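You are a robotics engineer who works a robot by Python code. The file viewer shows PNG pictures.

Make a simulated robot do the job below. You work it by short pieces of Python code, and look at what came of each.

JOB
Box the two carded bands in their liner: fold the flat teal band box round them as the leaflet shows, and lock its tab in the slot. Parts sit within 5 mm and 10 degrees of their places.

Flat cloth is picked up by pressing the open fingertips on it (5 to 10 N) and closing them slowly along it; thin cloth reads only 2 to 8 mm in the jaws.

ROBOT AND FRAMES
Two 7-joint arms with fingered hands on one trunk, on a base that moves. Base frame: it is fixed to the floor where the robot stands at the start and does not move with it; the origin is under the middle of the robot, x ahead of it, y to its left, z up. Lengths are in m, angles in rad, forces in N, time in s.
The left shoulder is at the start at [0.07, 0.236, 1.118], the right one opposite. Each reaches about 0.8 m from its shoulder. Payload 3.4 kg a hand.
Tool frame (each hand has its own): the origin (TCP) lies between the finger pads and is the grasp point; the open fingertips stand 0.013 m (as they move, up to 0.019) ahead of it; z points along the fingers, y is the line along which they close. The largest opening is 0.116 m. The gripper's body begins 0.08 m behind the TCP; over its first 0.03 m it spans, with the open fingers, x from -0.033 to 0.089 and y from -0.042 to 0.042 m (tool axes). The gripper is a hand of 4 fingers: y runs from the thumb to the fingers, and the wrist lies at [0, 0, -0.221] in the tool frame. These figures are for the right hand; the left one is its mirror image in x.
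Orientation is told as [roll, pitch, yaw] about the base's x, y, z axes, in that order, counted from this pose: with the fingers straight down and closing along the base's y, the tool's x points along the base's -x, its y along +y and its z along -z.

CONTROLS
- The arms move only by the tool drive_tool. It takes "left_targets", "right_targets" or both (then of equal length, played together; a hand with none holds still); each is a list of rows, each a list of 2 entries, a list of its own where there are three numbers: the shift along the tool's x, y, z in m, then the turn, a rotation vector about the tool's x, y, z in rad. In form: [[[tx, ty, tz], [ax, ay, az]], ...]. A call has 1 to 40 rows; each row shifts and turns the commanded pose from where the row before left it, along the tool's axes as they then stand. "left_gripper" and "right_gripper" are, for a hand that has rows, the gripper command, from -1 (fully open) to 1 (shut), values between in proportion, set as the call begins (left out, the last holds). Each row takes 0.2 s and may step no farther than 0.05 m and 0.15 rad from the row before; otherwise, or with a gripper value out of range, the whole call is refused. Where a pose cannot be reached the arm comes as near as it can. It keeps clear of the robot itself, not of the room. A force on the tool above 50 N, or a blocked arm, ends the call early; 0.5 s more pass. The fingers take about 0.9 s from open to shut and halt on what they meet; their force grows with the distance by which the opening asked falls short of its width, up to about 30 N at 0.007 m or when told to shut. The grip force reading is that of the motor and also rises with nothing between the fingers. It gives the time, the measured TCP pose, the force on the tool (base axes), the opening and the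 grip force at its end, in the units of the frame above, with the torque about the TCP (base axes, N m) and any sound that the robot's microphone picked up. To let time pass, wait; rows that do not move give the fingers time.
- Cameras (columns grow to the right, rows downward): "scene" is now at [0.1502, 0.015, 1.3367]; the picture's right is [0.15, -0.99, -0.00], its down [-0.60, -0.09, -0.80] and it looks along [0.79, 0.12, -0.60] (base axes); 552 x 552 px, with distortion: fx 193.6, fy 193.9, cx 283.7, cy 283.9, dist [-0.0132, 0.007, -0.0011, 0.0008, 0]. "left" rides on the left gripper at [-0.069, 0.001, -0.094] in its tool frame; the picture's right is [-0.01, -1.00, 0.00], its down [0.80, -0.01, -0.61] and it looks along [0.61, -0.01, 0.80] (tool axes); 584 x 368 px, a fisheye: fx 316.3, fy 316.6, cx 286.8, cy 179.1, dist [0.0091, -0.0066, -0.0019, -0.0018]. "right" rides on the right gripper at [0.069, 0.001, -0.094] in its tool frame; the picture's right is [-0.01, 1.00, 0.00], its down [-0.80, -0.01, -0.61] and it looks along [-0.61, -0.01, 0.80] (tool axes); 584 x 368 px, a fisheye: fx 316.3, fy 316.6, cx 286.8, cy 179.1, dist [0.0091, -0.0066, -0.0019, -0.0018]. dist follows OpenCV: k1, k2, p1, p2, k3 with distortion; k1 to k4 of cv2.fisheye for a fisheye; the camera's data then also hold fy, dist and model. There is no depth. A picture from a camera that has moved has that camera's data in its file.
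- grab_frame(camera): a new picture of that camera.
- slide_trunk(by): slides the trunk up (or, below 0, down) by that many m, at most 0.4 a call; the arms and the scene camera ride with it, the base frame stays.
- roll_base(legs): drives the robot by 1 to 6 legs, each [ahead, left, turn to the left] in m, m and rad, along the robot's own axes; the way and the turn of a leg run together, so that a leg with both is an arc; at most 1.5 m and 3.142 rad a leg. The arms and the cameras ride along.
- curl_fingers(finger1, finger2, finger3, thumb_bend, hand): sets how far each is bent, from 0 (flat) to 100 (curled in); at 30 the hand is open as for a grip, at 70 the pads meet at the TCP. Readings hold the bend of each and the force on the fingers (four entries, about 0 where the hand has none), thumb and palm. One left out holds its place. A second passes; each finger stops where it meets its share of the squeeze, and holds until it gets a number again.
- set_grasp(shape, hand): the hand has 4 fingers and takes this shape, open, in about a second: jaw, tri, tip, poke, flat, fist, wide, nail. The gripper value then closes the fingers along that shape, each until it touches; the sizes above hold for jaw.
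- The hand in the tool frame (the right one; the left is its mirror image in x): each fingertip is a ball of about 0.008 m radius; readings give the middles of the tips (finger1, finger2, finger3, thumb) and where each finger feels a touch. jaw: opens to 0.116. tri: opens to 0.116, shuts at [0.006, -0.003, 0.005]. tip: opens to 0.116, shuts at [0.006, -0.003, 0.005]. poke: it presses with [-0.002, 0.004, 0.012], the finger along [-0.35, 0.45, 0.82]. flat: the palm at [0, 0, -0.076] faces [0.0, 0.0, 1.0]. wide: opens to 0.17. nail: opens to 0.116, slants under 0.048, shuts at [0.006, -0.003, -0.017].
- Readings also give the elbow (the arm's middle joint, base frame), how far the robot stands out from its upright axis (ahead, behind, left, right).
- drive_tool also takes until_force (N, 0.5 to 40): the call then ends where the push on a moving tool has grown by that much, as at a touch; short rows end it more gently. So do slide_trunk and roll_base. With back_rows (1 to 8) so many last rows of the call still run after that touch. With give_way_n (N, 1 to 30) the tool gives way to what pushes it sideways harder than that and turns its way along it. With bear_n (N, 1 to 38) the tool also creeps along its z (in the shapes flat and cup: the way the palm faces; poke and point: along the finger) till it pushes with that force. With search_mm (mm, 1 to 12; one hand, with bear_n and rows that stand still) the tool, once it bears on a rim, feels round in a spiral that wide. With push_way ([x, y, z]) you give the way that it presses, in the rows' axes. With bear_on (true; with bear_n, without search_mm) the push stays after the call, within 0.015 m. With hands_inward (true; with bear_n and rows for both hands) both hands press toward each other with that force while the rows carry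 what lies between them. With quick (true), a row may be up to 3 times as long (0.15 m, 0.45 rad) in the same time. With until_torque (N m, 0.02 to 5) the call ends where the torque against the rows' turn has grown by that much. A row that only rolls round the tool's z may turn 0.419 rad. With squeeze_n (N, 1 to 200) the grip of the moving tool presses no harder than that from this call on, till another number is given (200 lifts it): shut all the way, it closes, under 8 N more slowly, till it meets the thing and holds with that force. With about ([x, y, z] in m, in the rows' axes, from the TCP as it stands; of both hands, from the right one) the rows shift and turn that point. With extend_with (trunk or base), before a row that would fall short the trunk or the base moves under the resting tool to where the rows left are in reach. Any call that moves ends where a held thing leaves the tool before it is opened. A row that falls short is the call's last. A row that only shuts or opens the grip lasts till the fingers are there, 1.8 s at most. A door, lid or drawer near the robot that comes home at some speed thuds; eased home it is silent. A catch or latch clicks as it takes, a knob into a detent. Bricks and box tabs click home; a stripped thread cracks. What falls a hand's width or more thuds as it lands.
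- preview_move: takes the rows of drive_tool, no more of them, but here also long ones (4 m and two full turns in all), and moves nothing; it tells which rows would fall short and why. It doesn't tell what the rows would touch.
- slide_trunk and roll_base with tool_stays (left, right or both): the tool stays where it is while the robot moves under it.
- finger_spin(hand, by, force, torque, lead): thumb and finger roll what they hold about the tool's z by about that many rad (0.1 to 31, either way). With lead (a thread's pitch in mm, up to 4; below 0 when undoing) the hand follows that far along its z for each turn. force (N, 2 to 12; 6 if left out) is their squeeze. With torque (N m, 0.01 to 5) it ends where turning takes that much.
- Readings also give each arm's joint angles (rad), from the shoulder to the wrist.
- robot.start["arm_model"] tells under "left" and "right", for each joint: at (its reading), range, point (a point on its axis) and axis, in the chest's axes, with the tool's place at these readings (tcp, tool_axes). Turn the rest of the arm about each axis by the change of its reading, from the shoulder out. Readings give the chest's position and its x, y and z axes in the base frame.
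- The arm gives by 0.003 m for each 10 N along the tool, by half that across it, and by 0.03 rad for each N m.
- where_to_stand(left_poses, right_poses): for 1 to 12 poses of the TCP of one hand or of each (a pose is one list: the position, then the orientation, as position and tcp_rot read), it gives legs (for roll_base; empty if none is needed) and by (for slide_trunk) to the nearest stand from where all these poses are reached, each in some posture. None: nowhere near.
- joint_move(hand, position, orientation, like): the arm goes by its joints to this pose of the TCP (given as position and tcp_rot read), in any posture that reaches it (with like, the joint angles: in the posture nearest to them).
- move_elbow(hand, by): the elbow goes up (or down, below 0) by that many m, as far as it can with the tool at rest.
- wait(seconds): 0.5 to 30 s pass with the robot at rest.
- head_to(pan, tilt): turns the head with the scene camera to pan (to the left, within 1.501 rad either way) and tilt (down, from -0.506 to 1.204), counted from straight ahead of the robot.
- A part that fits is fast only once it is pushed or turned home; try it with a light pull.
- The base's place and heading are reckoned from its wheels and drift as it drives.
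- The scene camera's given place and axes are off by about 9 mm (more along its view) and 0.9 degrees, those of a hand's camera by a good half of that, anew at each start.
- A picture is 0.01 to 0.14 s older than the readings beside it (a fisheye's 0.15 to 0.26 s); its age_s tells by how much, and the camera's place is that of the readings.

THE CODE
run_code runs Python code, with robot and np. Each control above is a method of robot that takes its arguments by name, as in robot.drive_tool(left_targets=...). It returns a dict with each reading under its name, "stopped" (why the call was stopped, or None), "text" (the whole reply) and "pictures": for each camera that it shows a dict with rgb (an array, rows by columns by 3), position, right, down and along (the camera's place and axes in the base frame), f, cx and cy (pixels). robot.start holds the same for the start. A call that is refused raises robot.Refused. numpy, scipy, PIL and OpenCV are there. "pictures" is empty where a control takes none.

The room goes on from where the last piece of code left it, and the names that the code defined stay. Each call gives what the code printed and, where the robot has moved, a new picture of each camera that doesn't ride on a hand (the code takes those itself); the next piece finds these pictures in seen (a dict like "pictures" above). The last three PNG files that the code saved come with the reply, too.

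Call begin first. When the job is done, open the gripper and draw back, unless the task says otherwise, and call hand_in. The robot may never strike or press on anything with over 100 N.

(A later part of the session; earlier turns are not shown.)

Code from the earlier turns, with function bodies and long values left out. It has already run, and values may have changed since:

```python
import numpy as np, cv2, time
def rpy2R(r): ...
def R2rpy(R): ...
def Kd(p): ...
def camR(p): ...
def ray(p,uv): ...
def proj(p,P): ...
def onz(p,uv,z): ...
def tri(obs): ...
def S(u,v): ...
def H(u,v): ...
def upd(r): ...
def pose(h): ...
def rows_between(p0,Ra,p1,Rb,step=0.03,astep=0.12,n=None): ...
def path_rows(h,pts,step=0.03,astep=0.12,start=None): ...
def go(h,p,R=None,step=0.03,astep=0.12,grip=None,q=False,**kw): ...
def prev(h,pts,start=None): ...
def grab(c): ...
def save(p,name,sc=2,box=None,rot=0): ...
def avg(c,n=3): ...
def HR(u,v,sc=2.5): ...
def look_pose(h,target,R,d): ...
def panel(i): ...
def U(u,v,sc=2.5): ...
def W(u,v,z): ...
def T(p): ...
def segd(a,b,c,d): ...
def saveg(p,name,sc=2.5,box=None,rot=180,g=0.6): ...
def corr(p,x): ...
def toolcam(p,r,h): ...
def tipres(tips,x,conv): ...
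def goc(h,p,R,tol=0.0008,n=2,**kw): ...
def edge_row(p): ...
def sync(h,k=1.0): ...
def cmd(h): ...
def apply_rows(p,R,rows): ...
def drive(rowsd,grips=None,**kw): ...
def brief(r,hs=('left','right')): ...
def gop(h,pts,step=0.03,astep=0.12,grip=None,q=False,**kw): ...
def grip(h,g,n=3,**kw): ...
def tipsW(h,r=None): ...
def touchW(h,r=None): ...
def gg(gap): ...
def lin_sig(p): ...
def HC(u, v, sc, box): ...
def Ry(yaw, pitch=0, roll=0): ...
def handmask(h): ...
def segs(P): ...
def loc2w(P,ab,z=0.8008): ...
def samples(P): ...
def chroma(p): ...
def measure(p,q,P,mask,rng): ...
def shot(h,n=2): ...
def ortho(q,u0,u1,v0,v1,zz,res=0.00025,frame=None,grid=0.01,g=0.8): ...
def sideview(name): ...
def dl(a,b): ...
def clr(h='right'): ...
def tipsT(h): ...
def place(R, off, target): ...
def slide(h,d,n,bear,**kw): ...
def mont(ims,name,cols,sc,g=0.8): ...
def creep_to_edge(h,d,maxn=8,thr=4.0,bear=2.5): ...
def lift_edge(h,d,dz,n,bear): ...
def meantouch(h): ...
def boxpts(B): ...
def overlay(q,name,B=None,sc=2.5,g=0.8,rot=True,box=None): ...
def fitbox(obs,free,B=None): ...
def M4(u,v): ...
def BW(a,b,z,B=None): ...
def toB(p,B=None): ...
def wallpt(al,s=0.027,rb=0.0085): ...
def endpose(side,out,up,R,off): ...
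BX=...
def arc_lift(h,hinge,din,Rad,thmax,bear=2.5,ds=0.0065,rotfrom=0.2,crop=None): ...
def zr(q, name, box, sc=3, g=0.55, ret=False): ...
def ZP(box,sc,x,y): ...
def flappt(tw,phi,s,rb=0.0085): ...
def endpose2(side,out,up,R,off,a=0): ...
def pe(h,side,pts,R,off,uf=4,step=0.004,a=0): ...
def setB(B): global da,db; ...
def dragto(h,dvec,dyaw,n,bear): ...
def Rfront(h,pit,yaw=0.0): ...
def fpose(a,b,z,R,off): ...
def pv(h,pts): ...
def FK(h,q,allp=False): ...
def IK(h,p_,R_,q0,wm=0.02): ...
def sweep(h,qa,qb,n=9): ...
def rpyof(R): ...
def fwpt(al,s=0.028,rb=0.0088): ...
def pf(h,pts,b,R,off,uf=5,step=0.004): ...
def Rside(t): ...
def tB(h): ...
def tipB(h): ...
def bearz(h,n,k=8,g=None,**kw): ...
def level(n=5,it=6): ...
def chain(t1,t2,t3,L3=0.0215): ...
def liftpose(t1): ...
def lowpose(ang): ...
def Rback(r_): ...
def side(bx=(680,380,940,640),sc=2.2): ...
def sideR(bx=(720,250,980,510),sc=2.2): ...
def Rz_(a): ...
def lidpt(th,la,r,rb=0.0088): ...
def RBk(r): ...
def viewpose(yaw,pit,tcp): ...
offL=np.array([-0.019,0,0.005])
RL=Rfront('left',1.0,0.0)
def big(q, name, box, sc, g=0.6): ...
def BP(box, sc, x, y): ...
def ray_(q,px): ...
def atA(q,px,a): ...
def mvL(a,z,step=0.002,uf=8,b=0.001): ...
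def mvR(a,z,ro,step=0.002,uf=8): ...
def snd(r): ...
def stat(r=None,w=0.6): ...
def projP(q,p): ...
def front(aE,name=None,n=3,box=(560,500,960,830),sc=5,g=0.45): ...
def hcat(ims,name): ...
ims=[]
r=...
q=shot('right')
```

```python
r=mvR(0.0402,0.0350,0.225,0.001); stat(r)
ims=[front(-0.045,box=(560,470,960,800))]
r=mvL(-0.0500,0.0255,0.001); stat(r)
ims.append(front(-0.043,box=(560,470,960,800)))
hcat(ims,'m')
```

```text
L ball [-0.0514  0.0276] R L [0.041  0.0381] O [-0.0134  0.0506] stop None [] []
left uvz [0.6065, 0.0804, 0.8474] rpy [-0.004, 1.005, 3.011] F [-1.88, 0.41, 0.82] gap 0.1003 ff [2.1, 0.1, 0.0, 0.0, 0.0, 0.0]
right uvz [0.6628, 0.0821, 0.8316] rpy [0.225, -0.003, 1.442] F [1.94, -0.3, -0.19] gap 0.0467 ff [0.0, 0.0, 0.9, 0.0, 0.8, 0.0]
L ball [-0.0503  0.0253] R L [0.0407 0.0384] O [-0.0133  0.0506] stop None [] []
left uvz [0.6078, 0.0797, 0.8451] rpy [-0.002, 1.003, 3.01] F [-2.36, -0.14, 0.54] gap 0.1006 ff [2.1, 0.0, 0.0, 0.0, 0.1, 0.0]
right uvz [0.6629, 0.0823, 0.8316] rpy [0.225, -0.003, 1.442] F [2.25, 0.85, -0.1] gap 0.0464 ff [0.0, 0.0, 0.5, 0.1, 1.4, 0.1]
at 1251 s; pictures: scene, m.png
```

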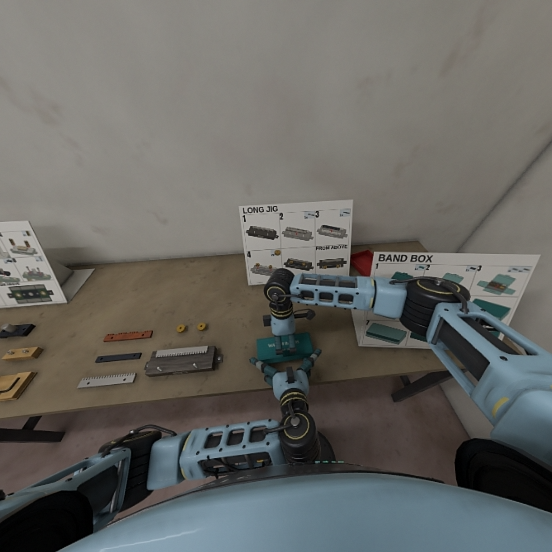

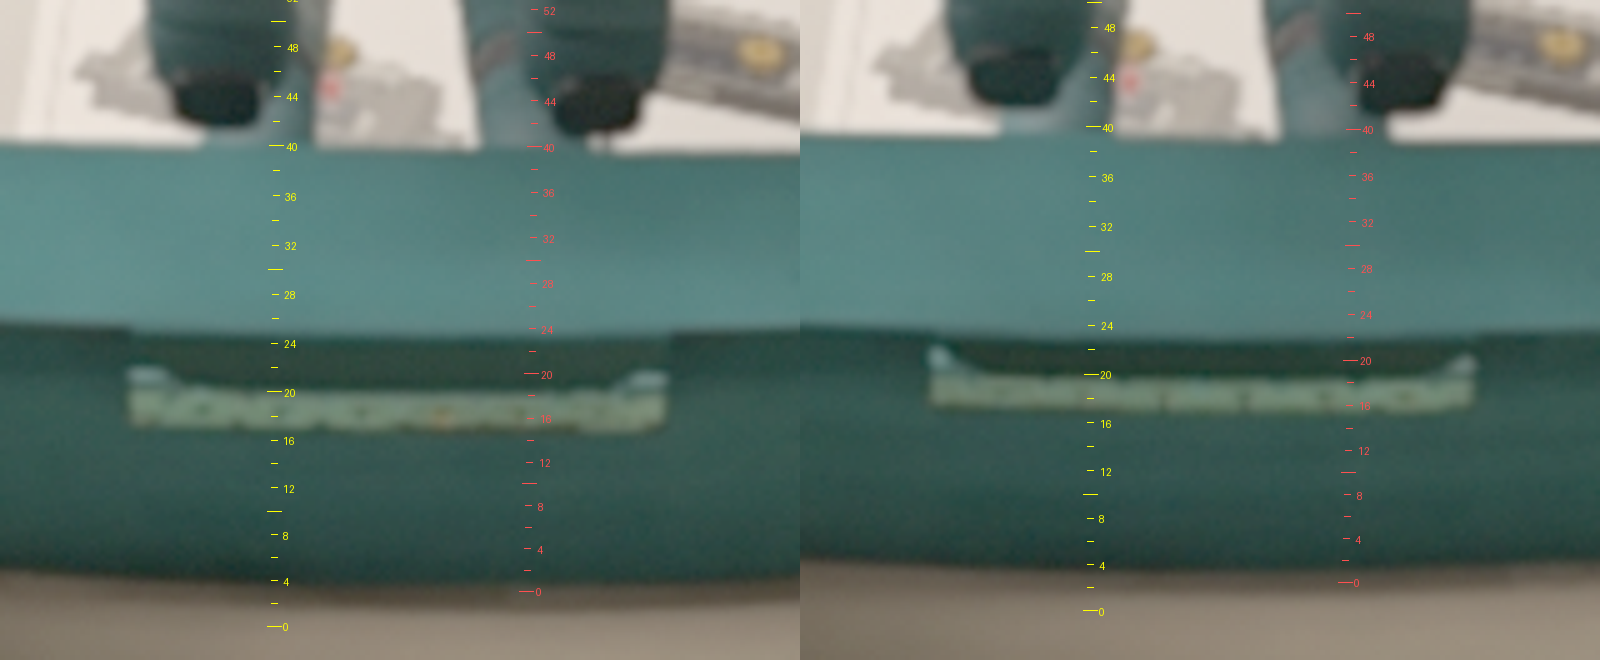

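```python
r=mvR(0.0402,0.0330,0.225,0.001); stat(r)
ims=[]
r=mvL(-0.0482,0.0242,0.001); stat(r)
ims.append(front(-0.042,box=(560,470,960,800)))
r=mvL(-0.0465,0.0232,0.001); stat(r)
ims.append(front(-0.040,box=(560,470,960,800)))
hcat(ims,'m')
```

```text
L ball [-0.0503  0.0252] R L [0.0402 0.035 ] O [-0.0137  0.0472] stop None [] []
left uvz [0.6077, 0.0798, 0.845] rpy [-0.004, 1.003, 3.01] F [-2.24, -0.23, 0.22] gap 0.1006 ff [2.0, 0.0, 0.1, 0.1, 0.0, 0.0]
right uvz [0.6624, 0.0821, 0.8282] rpy [0.225, -0.001, 1.442] F [2.54, 0.23, 2.39] gap 0.0459 ff [0.7, 0.0, 0.5, 0.1, 1.9, 0.1]
L ball [-0.0475  0.0227] R L [0.0399 0.0344] O [-0.0149  0.0461] stop None [] []
left uvz [0.6102, 0.0815, 0.8428] rpy [-0.007, 1.003, 3.009] F [-2.68, 0.29, 0.09] gap 0.0993 ff [1.7, 0.1, 0.0, 0.1, 0.8, 0.1]
right uvz [0.6623, 0.0809, 0.8278] rpy [0.225, -0.001, 1.442] F [2.19, -0.18, 0.14] gap 0.0468 ff [0.7, 0.0, 0.7, 0.0, 1.7, 0.1]
L ball [-0.0452  0.0223] R L [0.0402 0.0343] O [-0.0142  0.0466] stop None ['heard: click'] []
left uvz [0.6117, 0.0821, 0.8428] rpy [-0.009, 1.003, 3.013] F [-3.76, 0.61, 0.35] gap 0.0985 ff [1.7, 0.0, 0.0, 0.1, 2.1, 0.0]
right uvz [0.6626, 0.0809, 0.8277] rpy [0.225, -0.001, 1.442] F [3.35, -0.73, -0.15] gap 0.046 ff [0.1, 0.1, 1.0, 0.0, 2.6, 0.0]
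at 1256 s; pictures: scene, m.png
```

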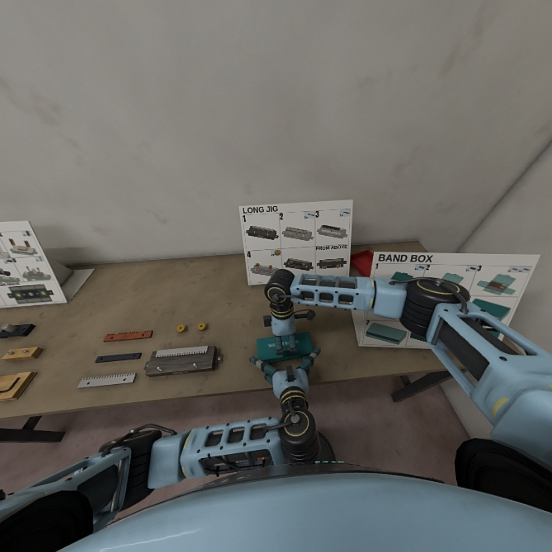

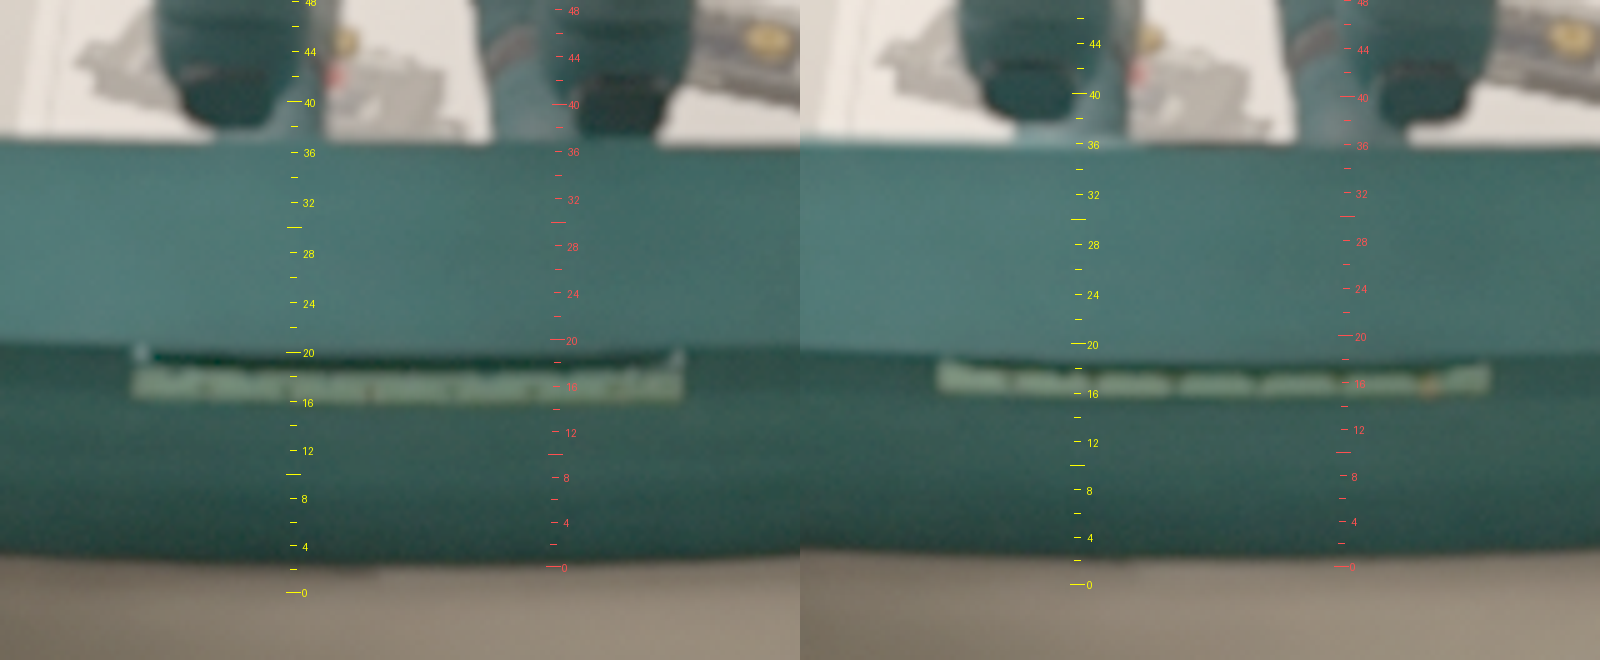

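```python
ims=[]
for a,z in [(-0.0445,0.0230),(-0.043,0.0230),(-0.0418,0.0230)]:
    r=mvL(a,z,0.001,uf=5); r2=stat(r)
    Fl=np.linalg.norm(r2['left_force']) if 'left_force' in r2 else None
    if Fl is not None and Fl>6: break
r=robot.wait(seconds=15); upd(r); brief(r); print(snd(r))
front(-0.036,'m',box=(560,470,960,800))
q=shot('right'); overlay(q,'ov_r',dict(BX,bw=90,lid=90,fw=90,lip=88))
```

```text
L ball [-0.0451  0.0224] R L [0.0403 0.0344] O [-0.0141  0.0467] stop None [] []
left uvz [0.6118, 0.082, 0.8429] rpy [-0.008, 1.001, 3.012] F [-4.97, 1.51, 1.0] gap 0.0985 ff [2.7, 0.0, 0.0, 0.1, 2.7, 0.0]
right uvz [0.6627, 0.0808, 0.8278] rpy [0.225, -0.001, 1.442] F [4.49, -1.17, -0.12] gap 0.0464 ff [0.0, 0.0, 1.3, 0.0, 3.1, 0.1]
L ball [-0.043   0.0217] R L [0.0405 0.0343] O [-0.0139  0.0468] stop None [] []
left uvz [0.614, 0.0816, 0.8422] rpy [-0.008, 1.001, 3.012] F [-5.61, 1.88, 0.96] gap 0.0985 ff [2.9, 0.0, 0.1, 0.0, 2.9, 0.0]
right uvz [0.6629, 0.0807, 0.8278] rpy [0.226, -0.001, 1.442] F [4.8, -1.31, 0.36] gap 0.0464 ff [0.0, 0.1, 1.5, 0.0, 3.5, 0.0]
L ball [-0.0416  0.0213] R L [0.0406 0.0344] O [-0.014   0.0467] stop None [] []
left uvz [0.6158, 0.0806, 0.8422] rpy [-0.009, 1.001, 3.013] F [-5.63, 0.68, 0.2] gap 0.0991 ff [1.2, 0.0, 0.0, 0.1, 2.8, 0.0]
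right uvz [0.6628, 0.0808, 0.8278] rpy [0.224, -0.002, 1.444] F [4.46, -1.01, 0.63] gap 0.0466 ff [0.0, 0.0, 0.9, 0.0, 3.3, 0.1]
left uvz [0.6162, 0.0806, 0.8425] rpy [-0.008, 1.0, 3.012] F [-4.91, 1.22, 0.06] gap 0.0969 ff [2.6, 0.0, 0.1, 0.0, 2.3, 0.1]
right uvz [0.6629, 0.0808, 0.8277] rpy [0.224, -0.002, 1.444] F [4.8, -1.08, 0.12] gap 0.0464 ff [0.0, 0.0, 1.2, 0.0, 3.8, 0.0]
[]
at 1276 s; pictures: scene, m.png, ov_r.png
```

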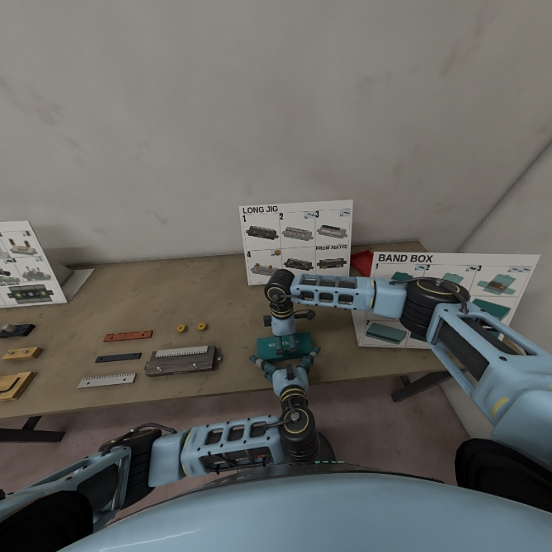

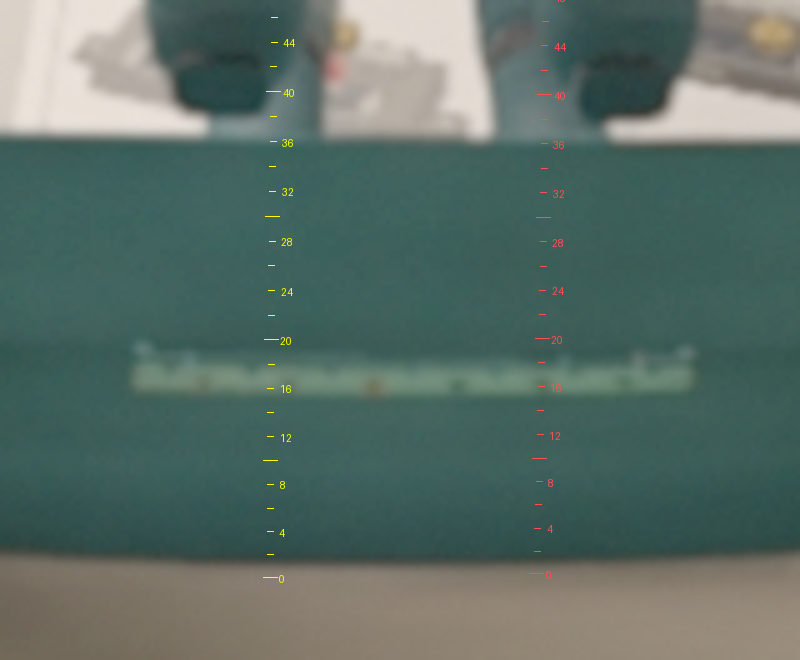

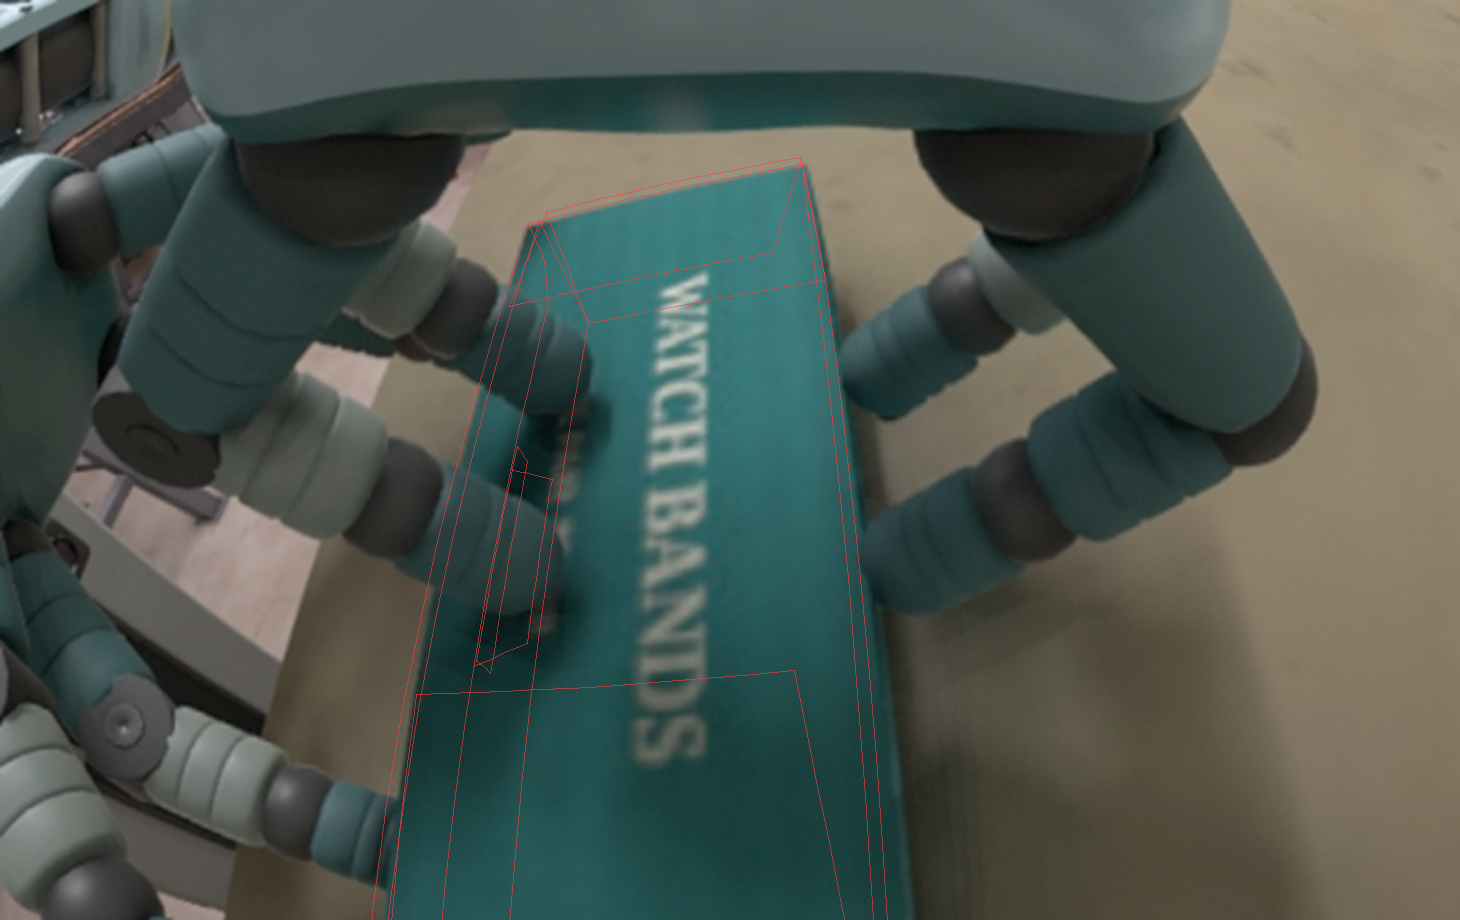

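```python
r=mvL(-0.046,0.0225,0.001); stat(r)
r=mvL(-0.052,0.0225,0.001); stat(r)
r=mvL(-0.070,0.0225,0.003); stat(r)
ims=[front(-0.036,box=(560,450,960,780))]
r=mvR(0.044,0.040,0.225,0.001); stat(r)
r=mvR(0.050,0.075,0.225,0.004); stat(r,3)
ims.append(front(-0.036,box=(560,450,960,780)))
hcat(ims,'m')
B=dict(BX,bw=90,lid=90,fw=90,lip=88,lw=90,rw=90)
q2=shot('left',3); big(q2,'bigL',(250,350,1250,800),4,0.55)
q=shot('right'); overlay(q,'ov_r',B)
```

```text
L ball [-0.0432  0.0244] R L [0.0399 0.0345] O [-0.0149  0.0465] stop None [] []
left uvz [0.614, 0.0805, 0.8429] rpy [-0.007, 1.003, 3.011] F [-1.72, 0.01, -0.1] gap 0.1062 ff [1.8, 0.1, 0.1, 0.0, 0.0, 0.0]
right uvz [0.6619, 0.0812, 0.8276] rpy [0.224, -0.002, 1.444] F [1.42, -0.2, -0.04] gap 0.0466 ff [0.1, 0.0, 0.2, 0.0, 1.6, 0.0]
L ball [-0.0496  0.0226] R L [0.0416 0.0335] O [-0.0132  0.0455] stop None ['heard: click'] []
left uvz [0.6072, 0.0802, 0.8428] rpy [-0.007, 1.002, 3.012] F [-0.21, 0.39, -0.09] gap 0.0967 ff [0.0, 0.0, 0.0, 0.1, 0.0, 0.0]
right uvz [0.6636, 0.0817, 0.8266] rpy [0.224, -0.004, 1.444] F [-0.17, 0.41, 0.27] gap 0.0466 ff [0.0, 0.0, 0.0, 0.0, 0.3, 0.0]
L ball [-0.0678  0.0214] R L [0.0415 0.0335] O [-0.0133  0.0455] stop None [] []
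left uvz [0.5889, 0.0797, 0.8417] rpy [-0.006, 1.003, 3.013] F [-0.03, 0.07, -0.1] gap 0.0967 ff [0.1, 0.0, 0.0, 0.0, 0.0, 0.0]
right uvz [0.6635, 0.0816, 0.8266] rpy [0.224, -0.004, 1.444] F [0.23, -0.3, 0.03] gap 0.0466 ff [0.0, 0.1, 0.1, 0.0, 0.2, 0.1]
L ball [-0.0677  0.0214] R L [0.0449 0.0417] O [-0.0106  0.0536] stop None [] []
left uvz [0.5889, 0.0797, 0.8417] rpy [-0.007, 1.005, 3.012] F [0.23, 0.24, 0.0] gap 0.0967 ff [0.1, 0.0, 0.0, 0.0, 0.1, 0.0]
right uvz [0.6662, 0.0825, 0.8347] rpy [0.224, -0.003, 1.442] F [0.47, 0.14, -0.14] gap 0.0465 ff [0.0, 0.0, 0.0, 0.1, 0.0, 0.0]
L ball [-0.0677  0.0214] R L [0.0519 0.076 ] O [-0.0036  0.088 ] stop None [] []
left uvz [0.5889, 0.0797, 0.8417] rpy [-0.007, 1.005, 3.012] F [0.02, 0.1, 0.0] gap 0.0967 ff [0.0, 0.0, 0.0, 0.0, 0.1, 0.1]
right uvz [0.6732, 0.0818, 0.869] rpy [0.226, -0.003, 1.442] F [-0.02, 0.06, 0.11] gap 0.0465 ff [0.1, 0.1, 0.1, 0.0, 0.1, 0.1]
at 1291 s; pictures: scene, m.png, bigL.png, ov_r.png
```

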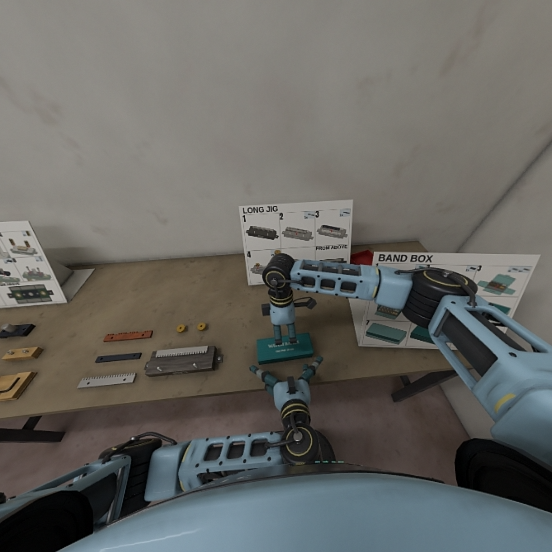

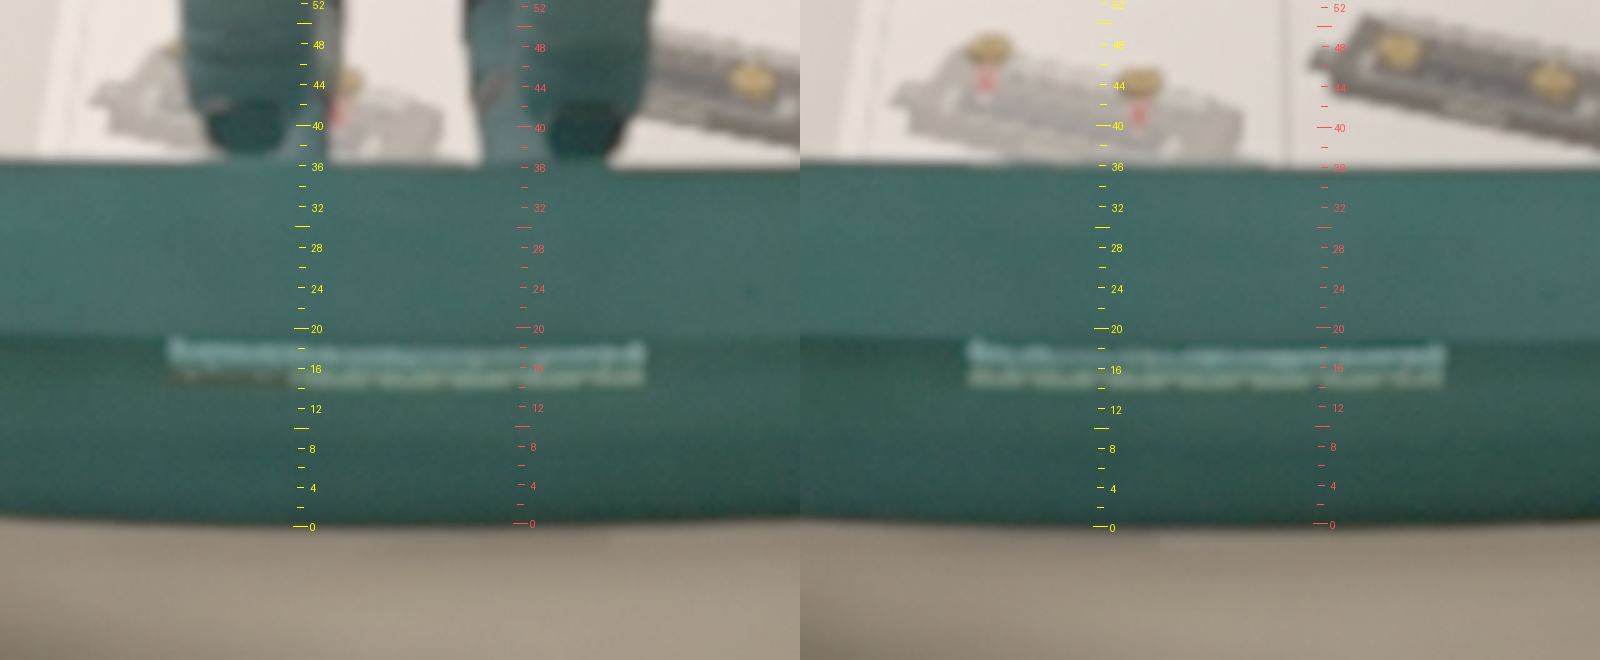

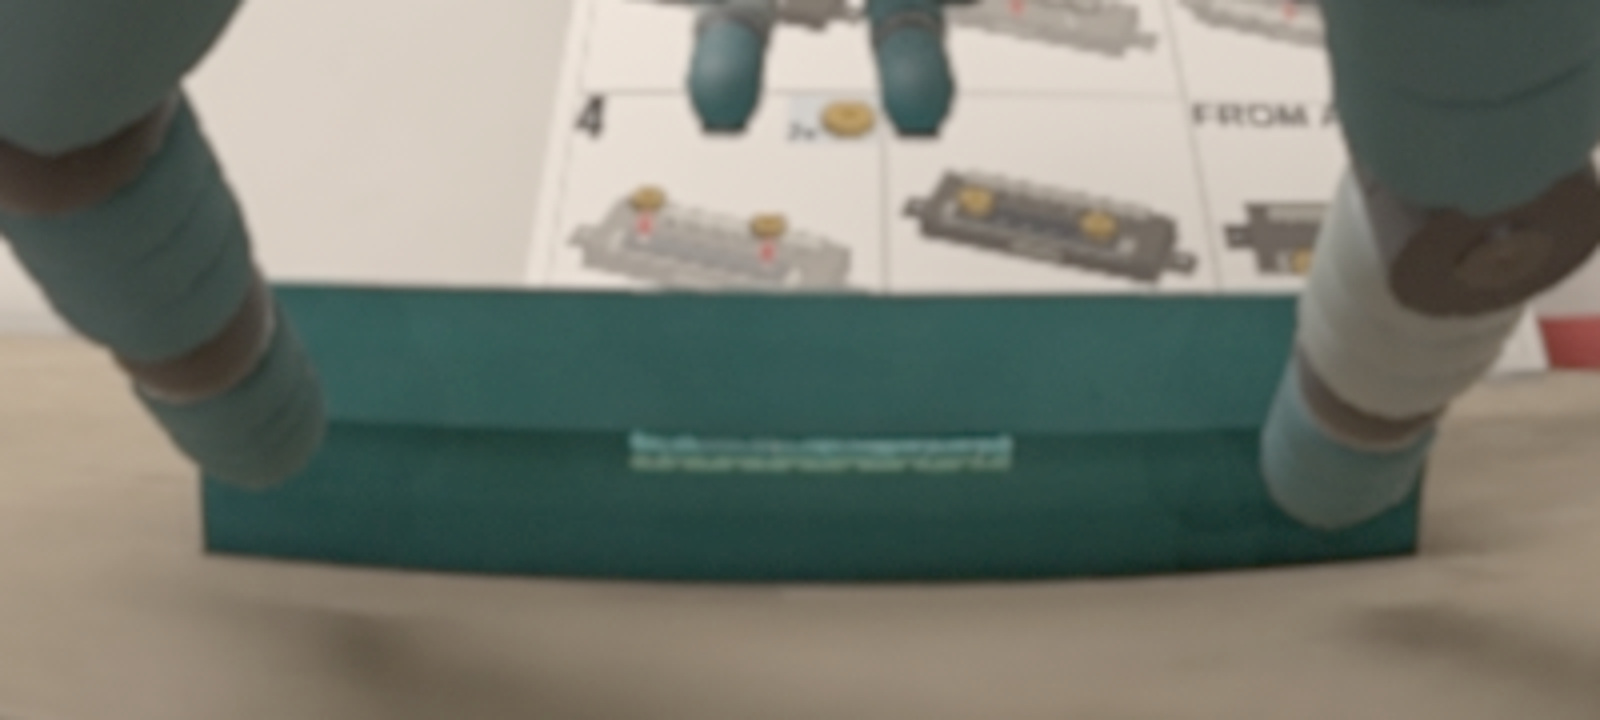

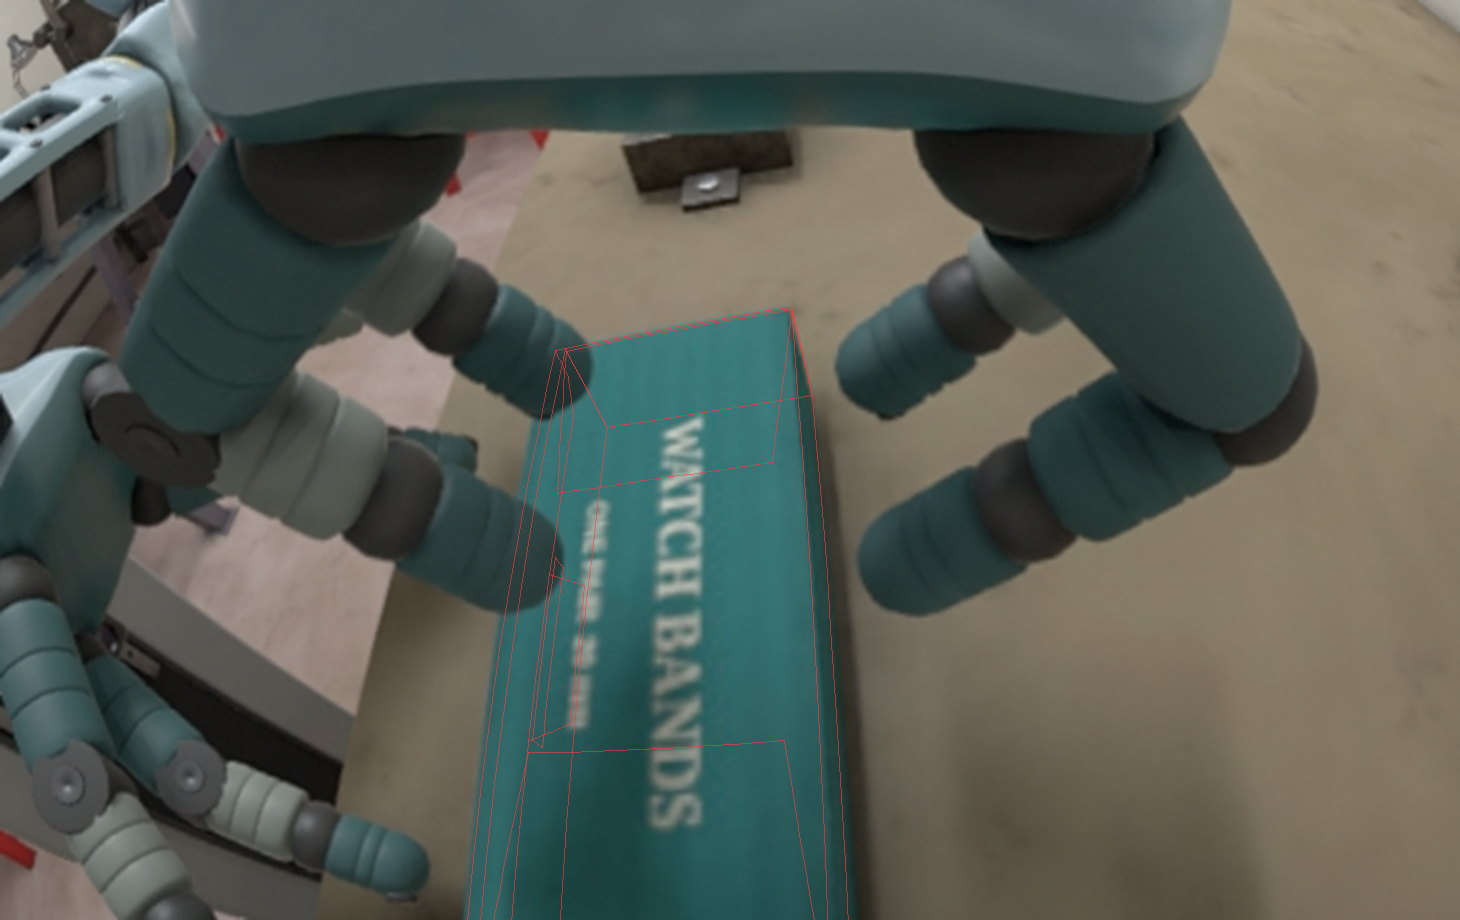

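```python
for i in range(2):
    r=robot.curl_fingers(finger1=30,thumb_bend=30,finger2=30,finger3=30,hand='left') if i else mvL(-0.105,0.025,0.008)
    upd(r)
p=fpose(-0.11,0.05,0.03,RL,offL)
t=prev('left',[p]); print(t[:120])
if 'every row' in t: gop('left',[p],step=0.015)
Rv=Rback(0.0)
pts=[(BW(0.0,-0.03,0.085),Rv),(BW(-0.012,-0.125,0.07),Rv),(BW(-0.012,-0.125,0.03),Rv)]
t=prev('right',pts); print(t[:120])
if 'every row' in t:
    gop('right',pts,step=0.015,astep=0.06,until_force=5)
    print('clr',clr('right'))
    q=shot('right',3); overlay(q,'ov_r',dict(BX,bw=90,lid=90,fw=90,lip=88,lw=90,rw=90))
    big(q,'bigR',(450,150,1100,700),6,0.55)
q2=shot('left',3); big(q2,'bigL',(350,400,1250,800),4,0.55)
```

```text
every row is in reach
left fingertips at the last pose, as now bent (base frame): [[0.548, -0.023, 0.83], [0.564, -0.034
left uvz [0.549, 0.1268, 0.8504] rpy [0.01, 1.001, 3.026] F [1.0, -0.1, 0.7] gap 0.1171 ff [0.0, 0.0, 0.0, 0.0, 0.0, 0.0]
every row is in reach
right fingertips at the last pose, as now bent (base frame): [[0.6, -0.162, 0.845], [0.604, -0.124
right uvz [0.6466, -0.0451, 0.8317] rpy [0.001, 0.005, 1.446] F [0.2, 0.4, -0.1] gap 0.0465 ff [0.1, 0.1, 0.0, 0.1, 0.1, 0.0]
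elbow [ 0.524 -0.317  1.12 ] wrist [ 0.647 -0.044  1.053] to leaflet: forearm 0.162 hand 0.109 cam 0.075
clr None
at 1304 s; pictures: scene, ov_r.png, bigR.png, bigL.png
```

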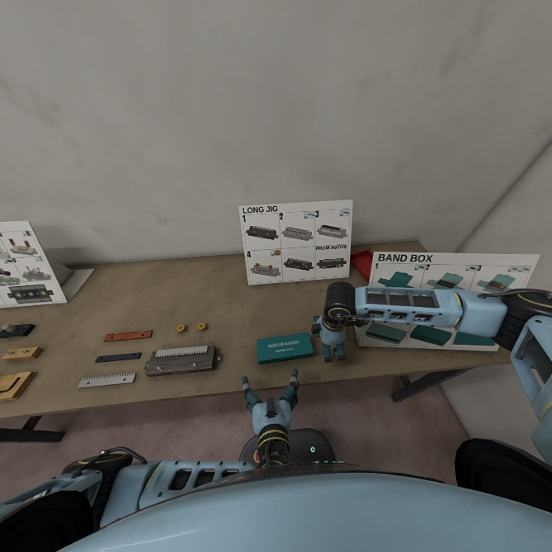

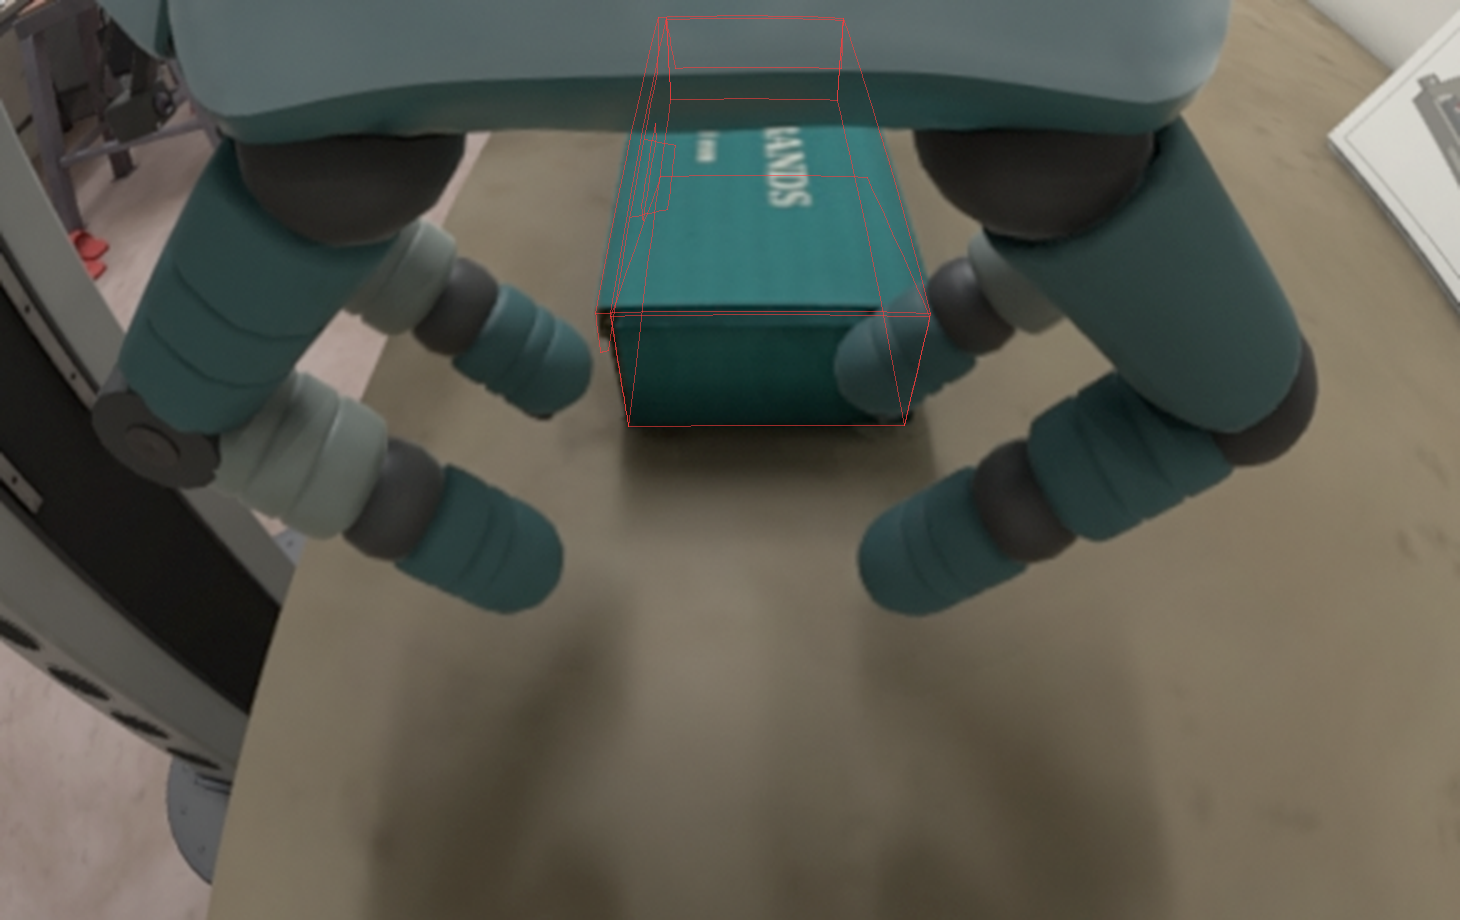

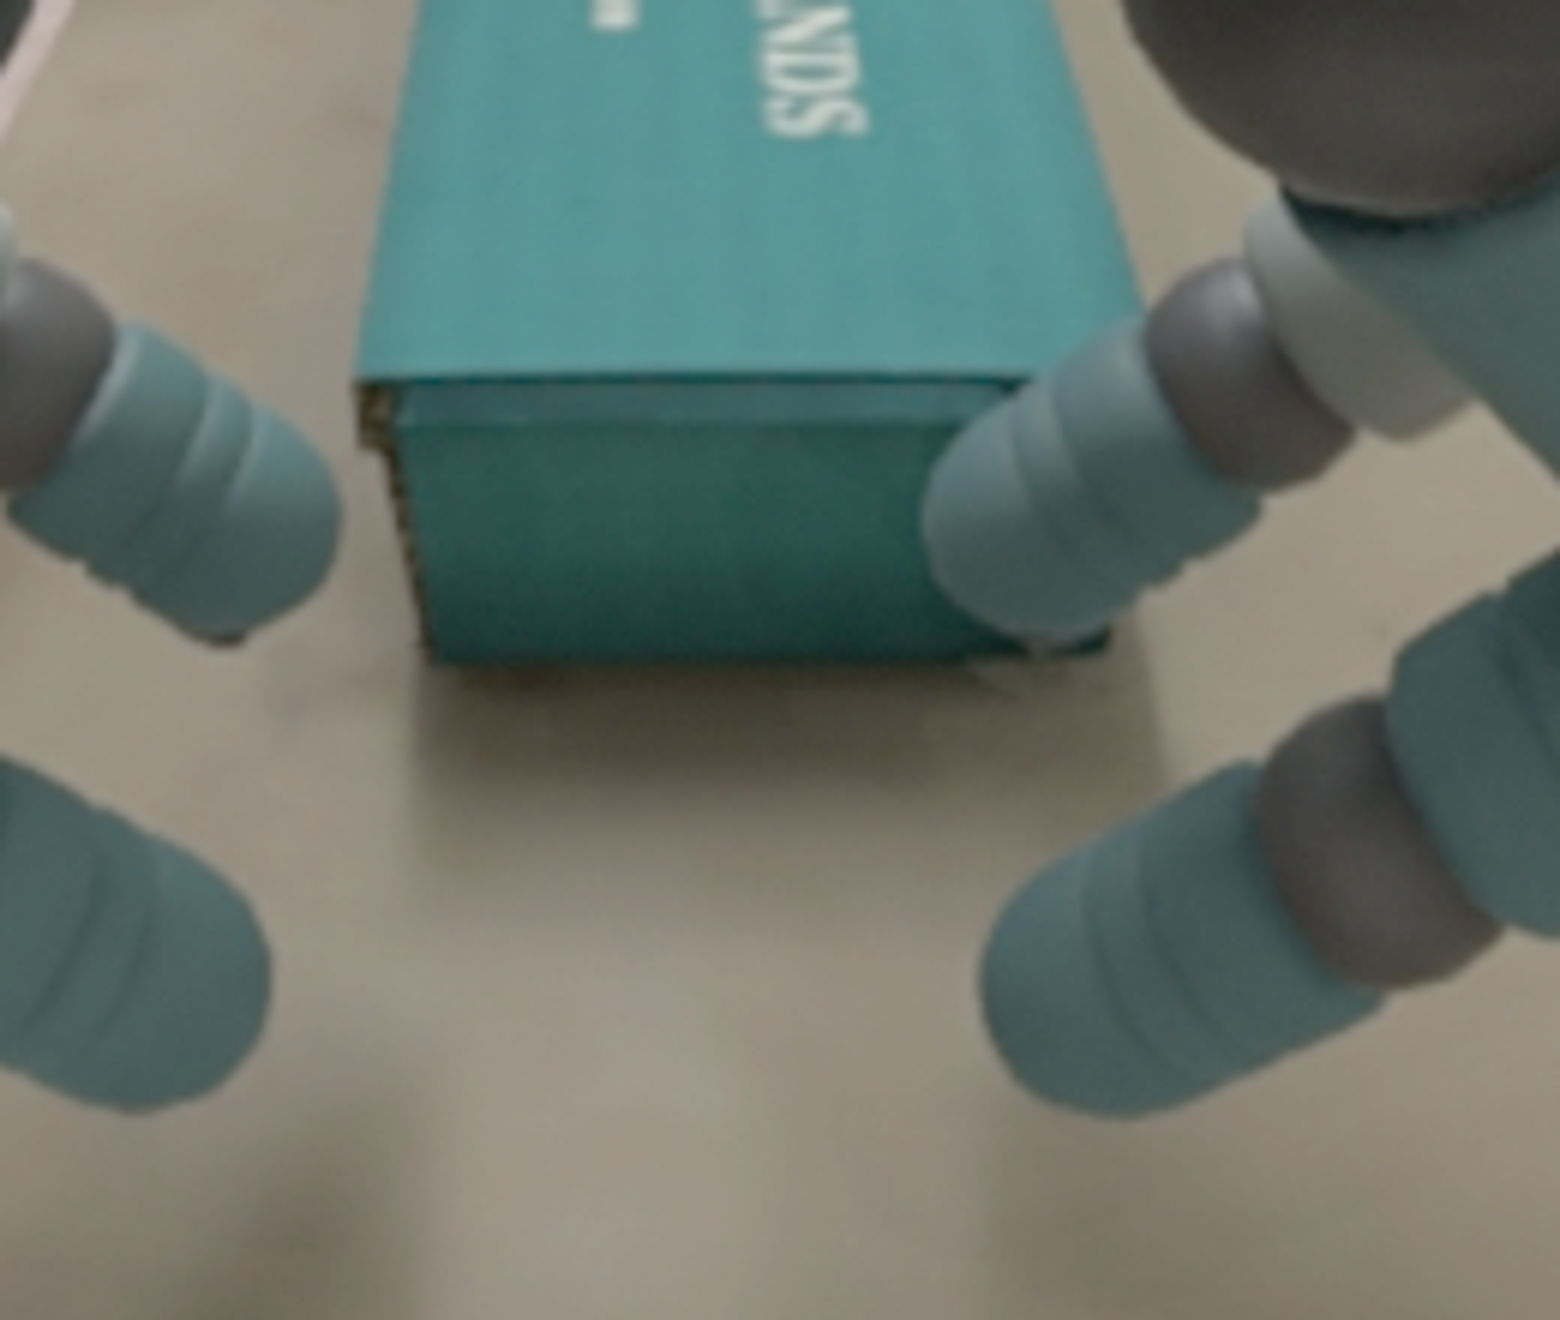

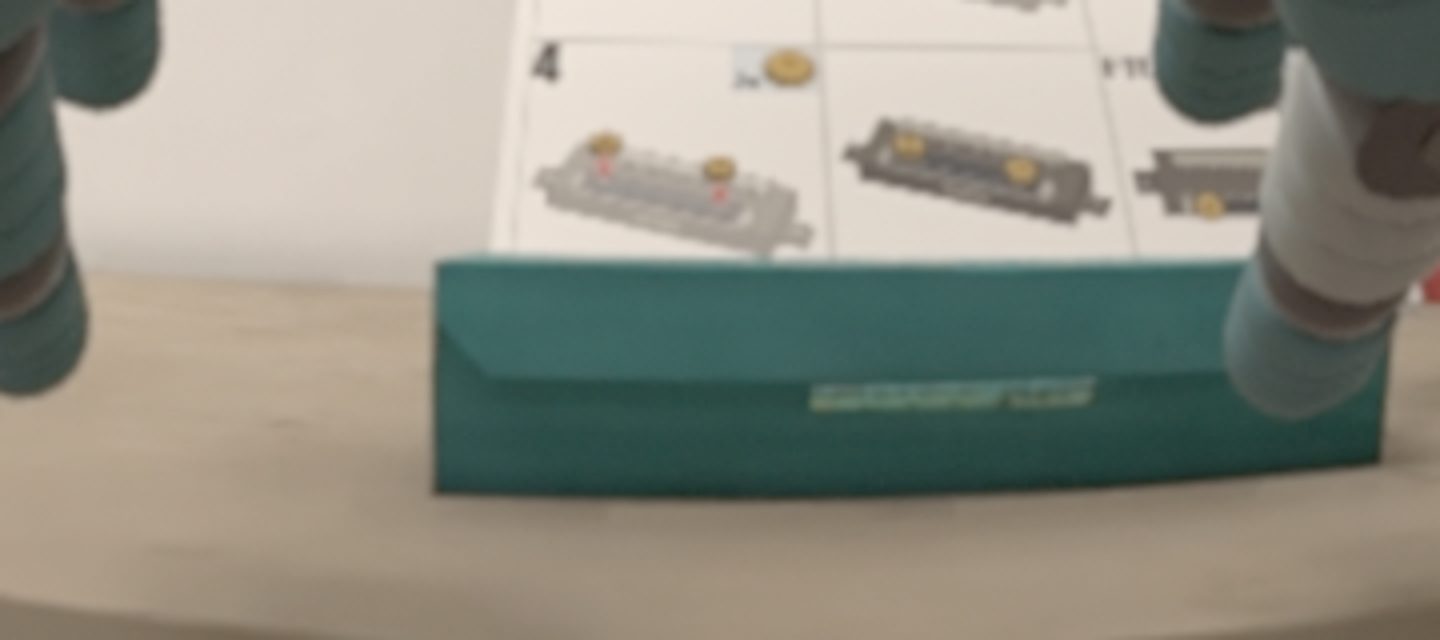

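```python
def atZ(q,px,z):
    o,d=ray_(q,px); ob=toB(o); dd=toB(o+d)-ob
    return ob+dd*(z-ob[2])/dd[2]
bx=(450,150,1100,700)
for nm,p,z in [('lid edge top',(700,372),0.0362),('lid corner',(356,378),0.0362),('flap root',(700,422),0.034),('wall bottom',(700,661),0.001),('front bottom',(427,661),0.001),('back bottom',(1107,652),0.001)]:
    print(nm,np.round(atZ(q,BP(bx,6,*p),z),4))
# front view of left end, camera level with the end
p=fpose(-0.105,0.09,0.025,RL,offL)
t=prev('left',[p]); print(t[:200])
if 'every row' in t:
    gop('left',[p],step=0.015)
q2=shot('left',3); big(q2,'bigL',(500,430,1000,760),7,0.55)
print(np.round(toB(q2['position']),4))
```

```text
lid edge top [-0.006  -0.0823  0.0362]
lid corner [-0.0344 -0.0824  0.0362]
flap root [-0.006 -0.086  0.034]
wall bottom [-0.006  -0.0834  0.001 ]
front bottom [-0.0321 -0.0832  0.001 ]
back bottom [ 0.0335 -0.0823  0.001 ]
every row is in reach
left fingertips at the last pose, as now bent (base frame): [[0.554, 0.014, 0.826], [0.574, 0.011, 0.858], [0.591, 0.142, 0.858], [0.57, 0.145, 0.827]]
left uvz [0.5508, 0.1658, 0.8445] rpy [-0.006, 0.999, 3.01] F [-1.2, -0.3, 0.4] gap 0.1171 ff [0.0, 0.1, 0.0, 0.0, 0.1, 0.0]
[-0.2266  0.0927  0.0393]
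at 1305 s; pictures: scene, bigL.png
```

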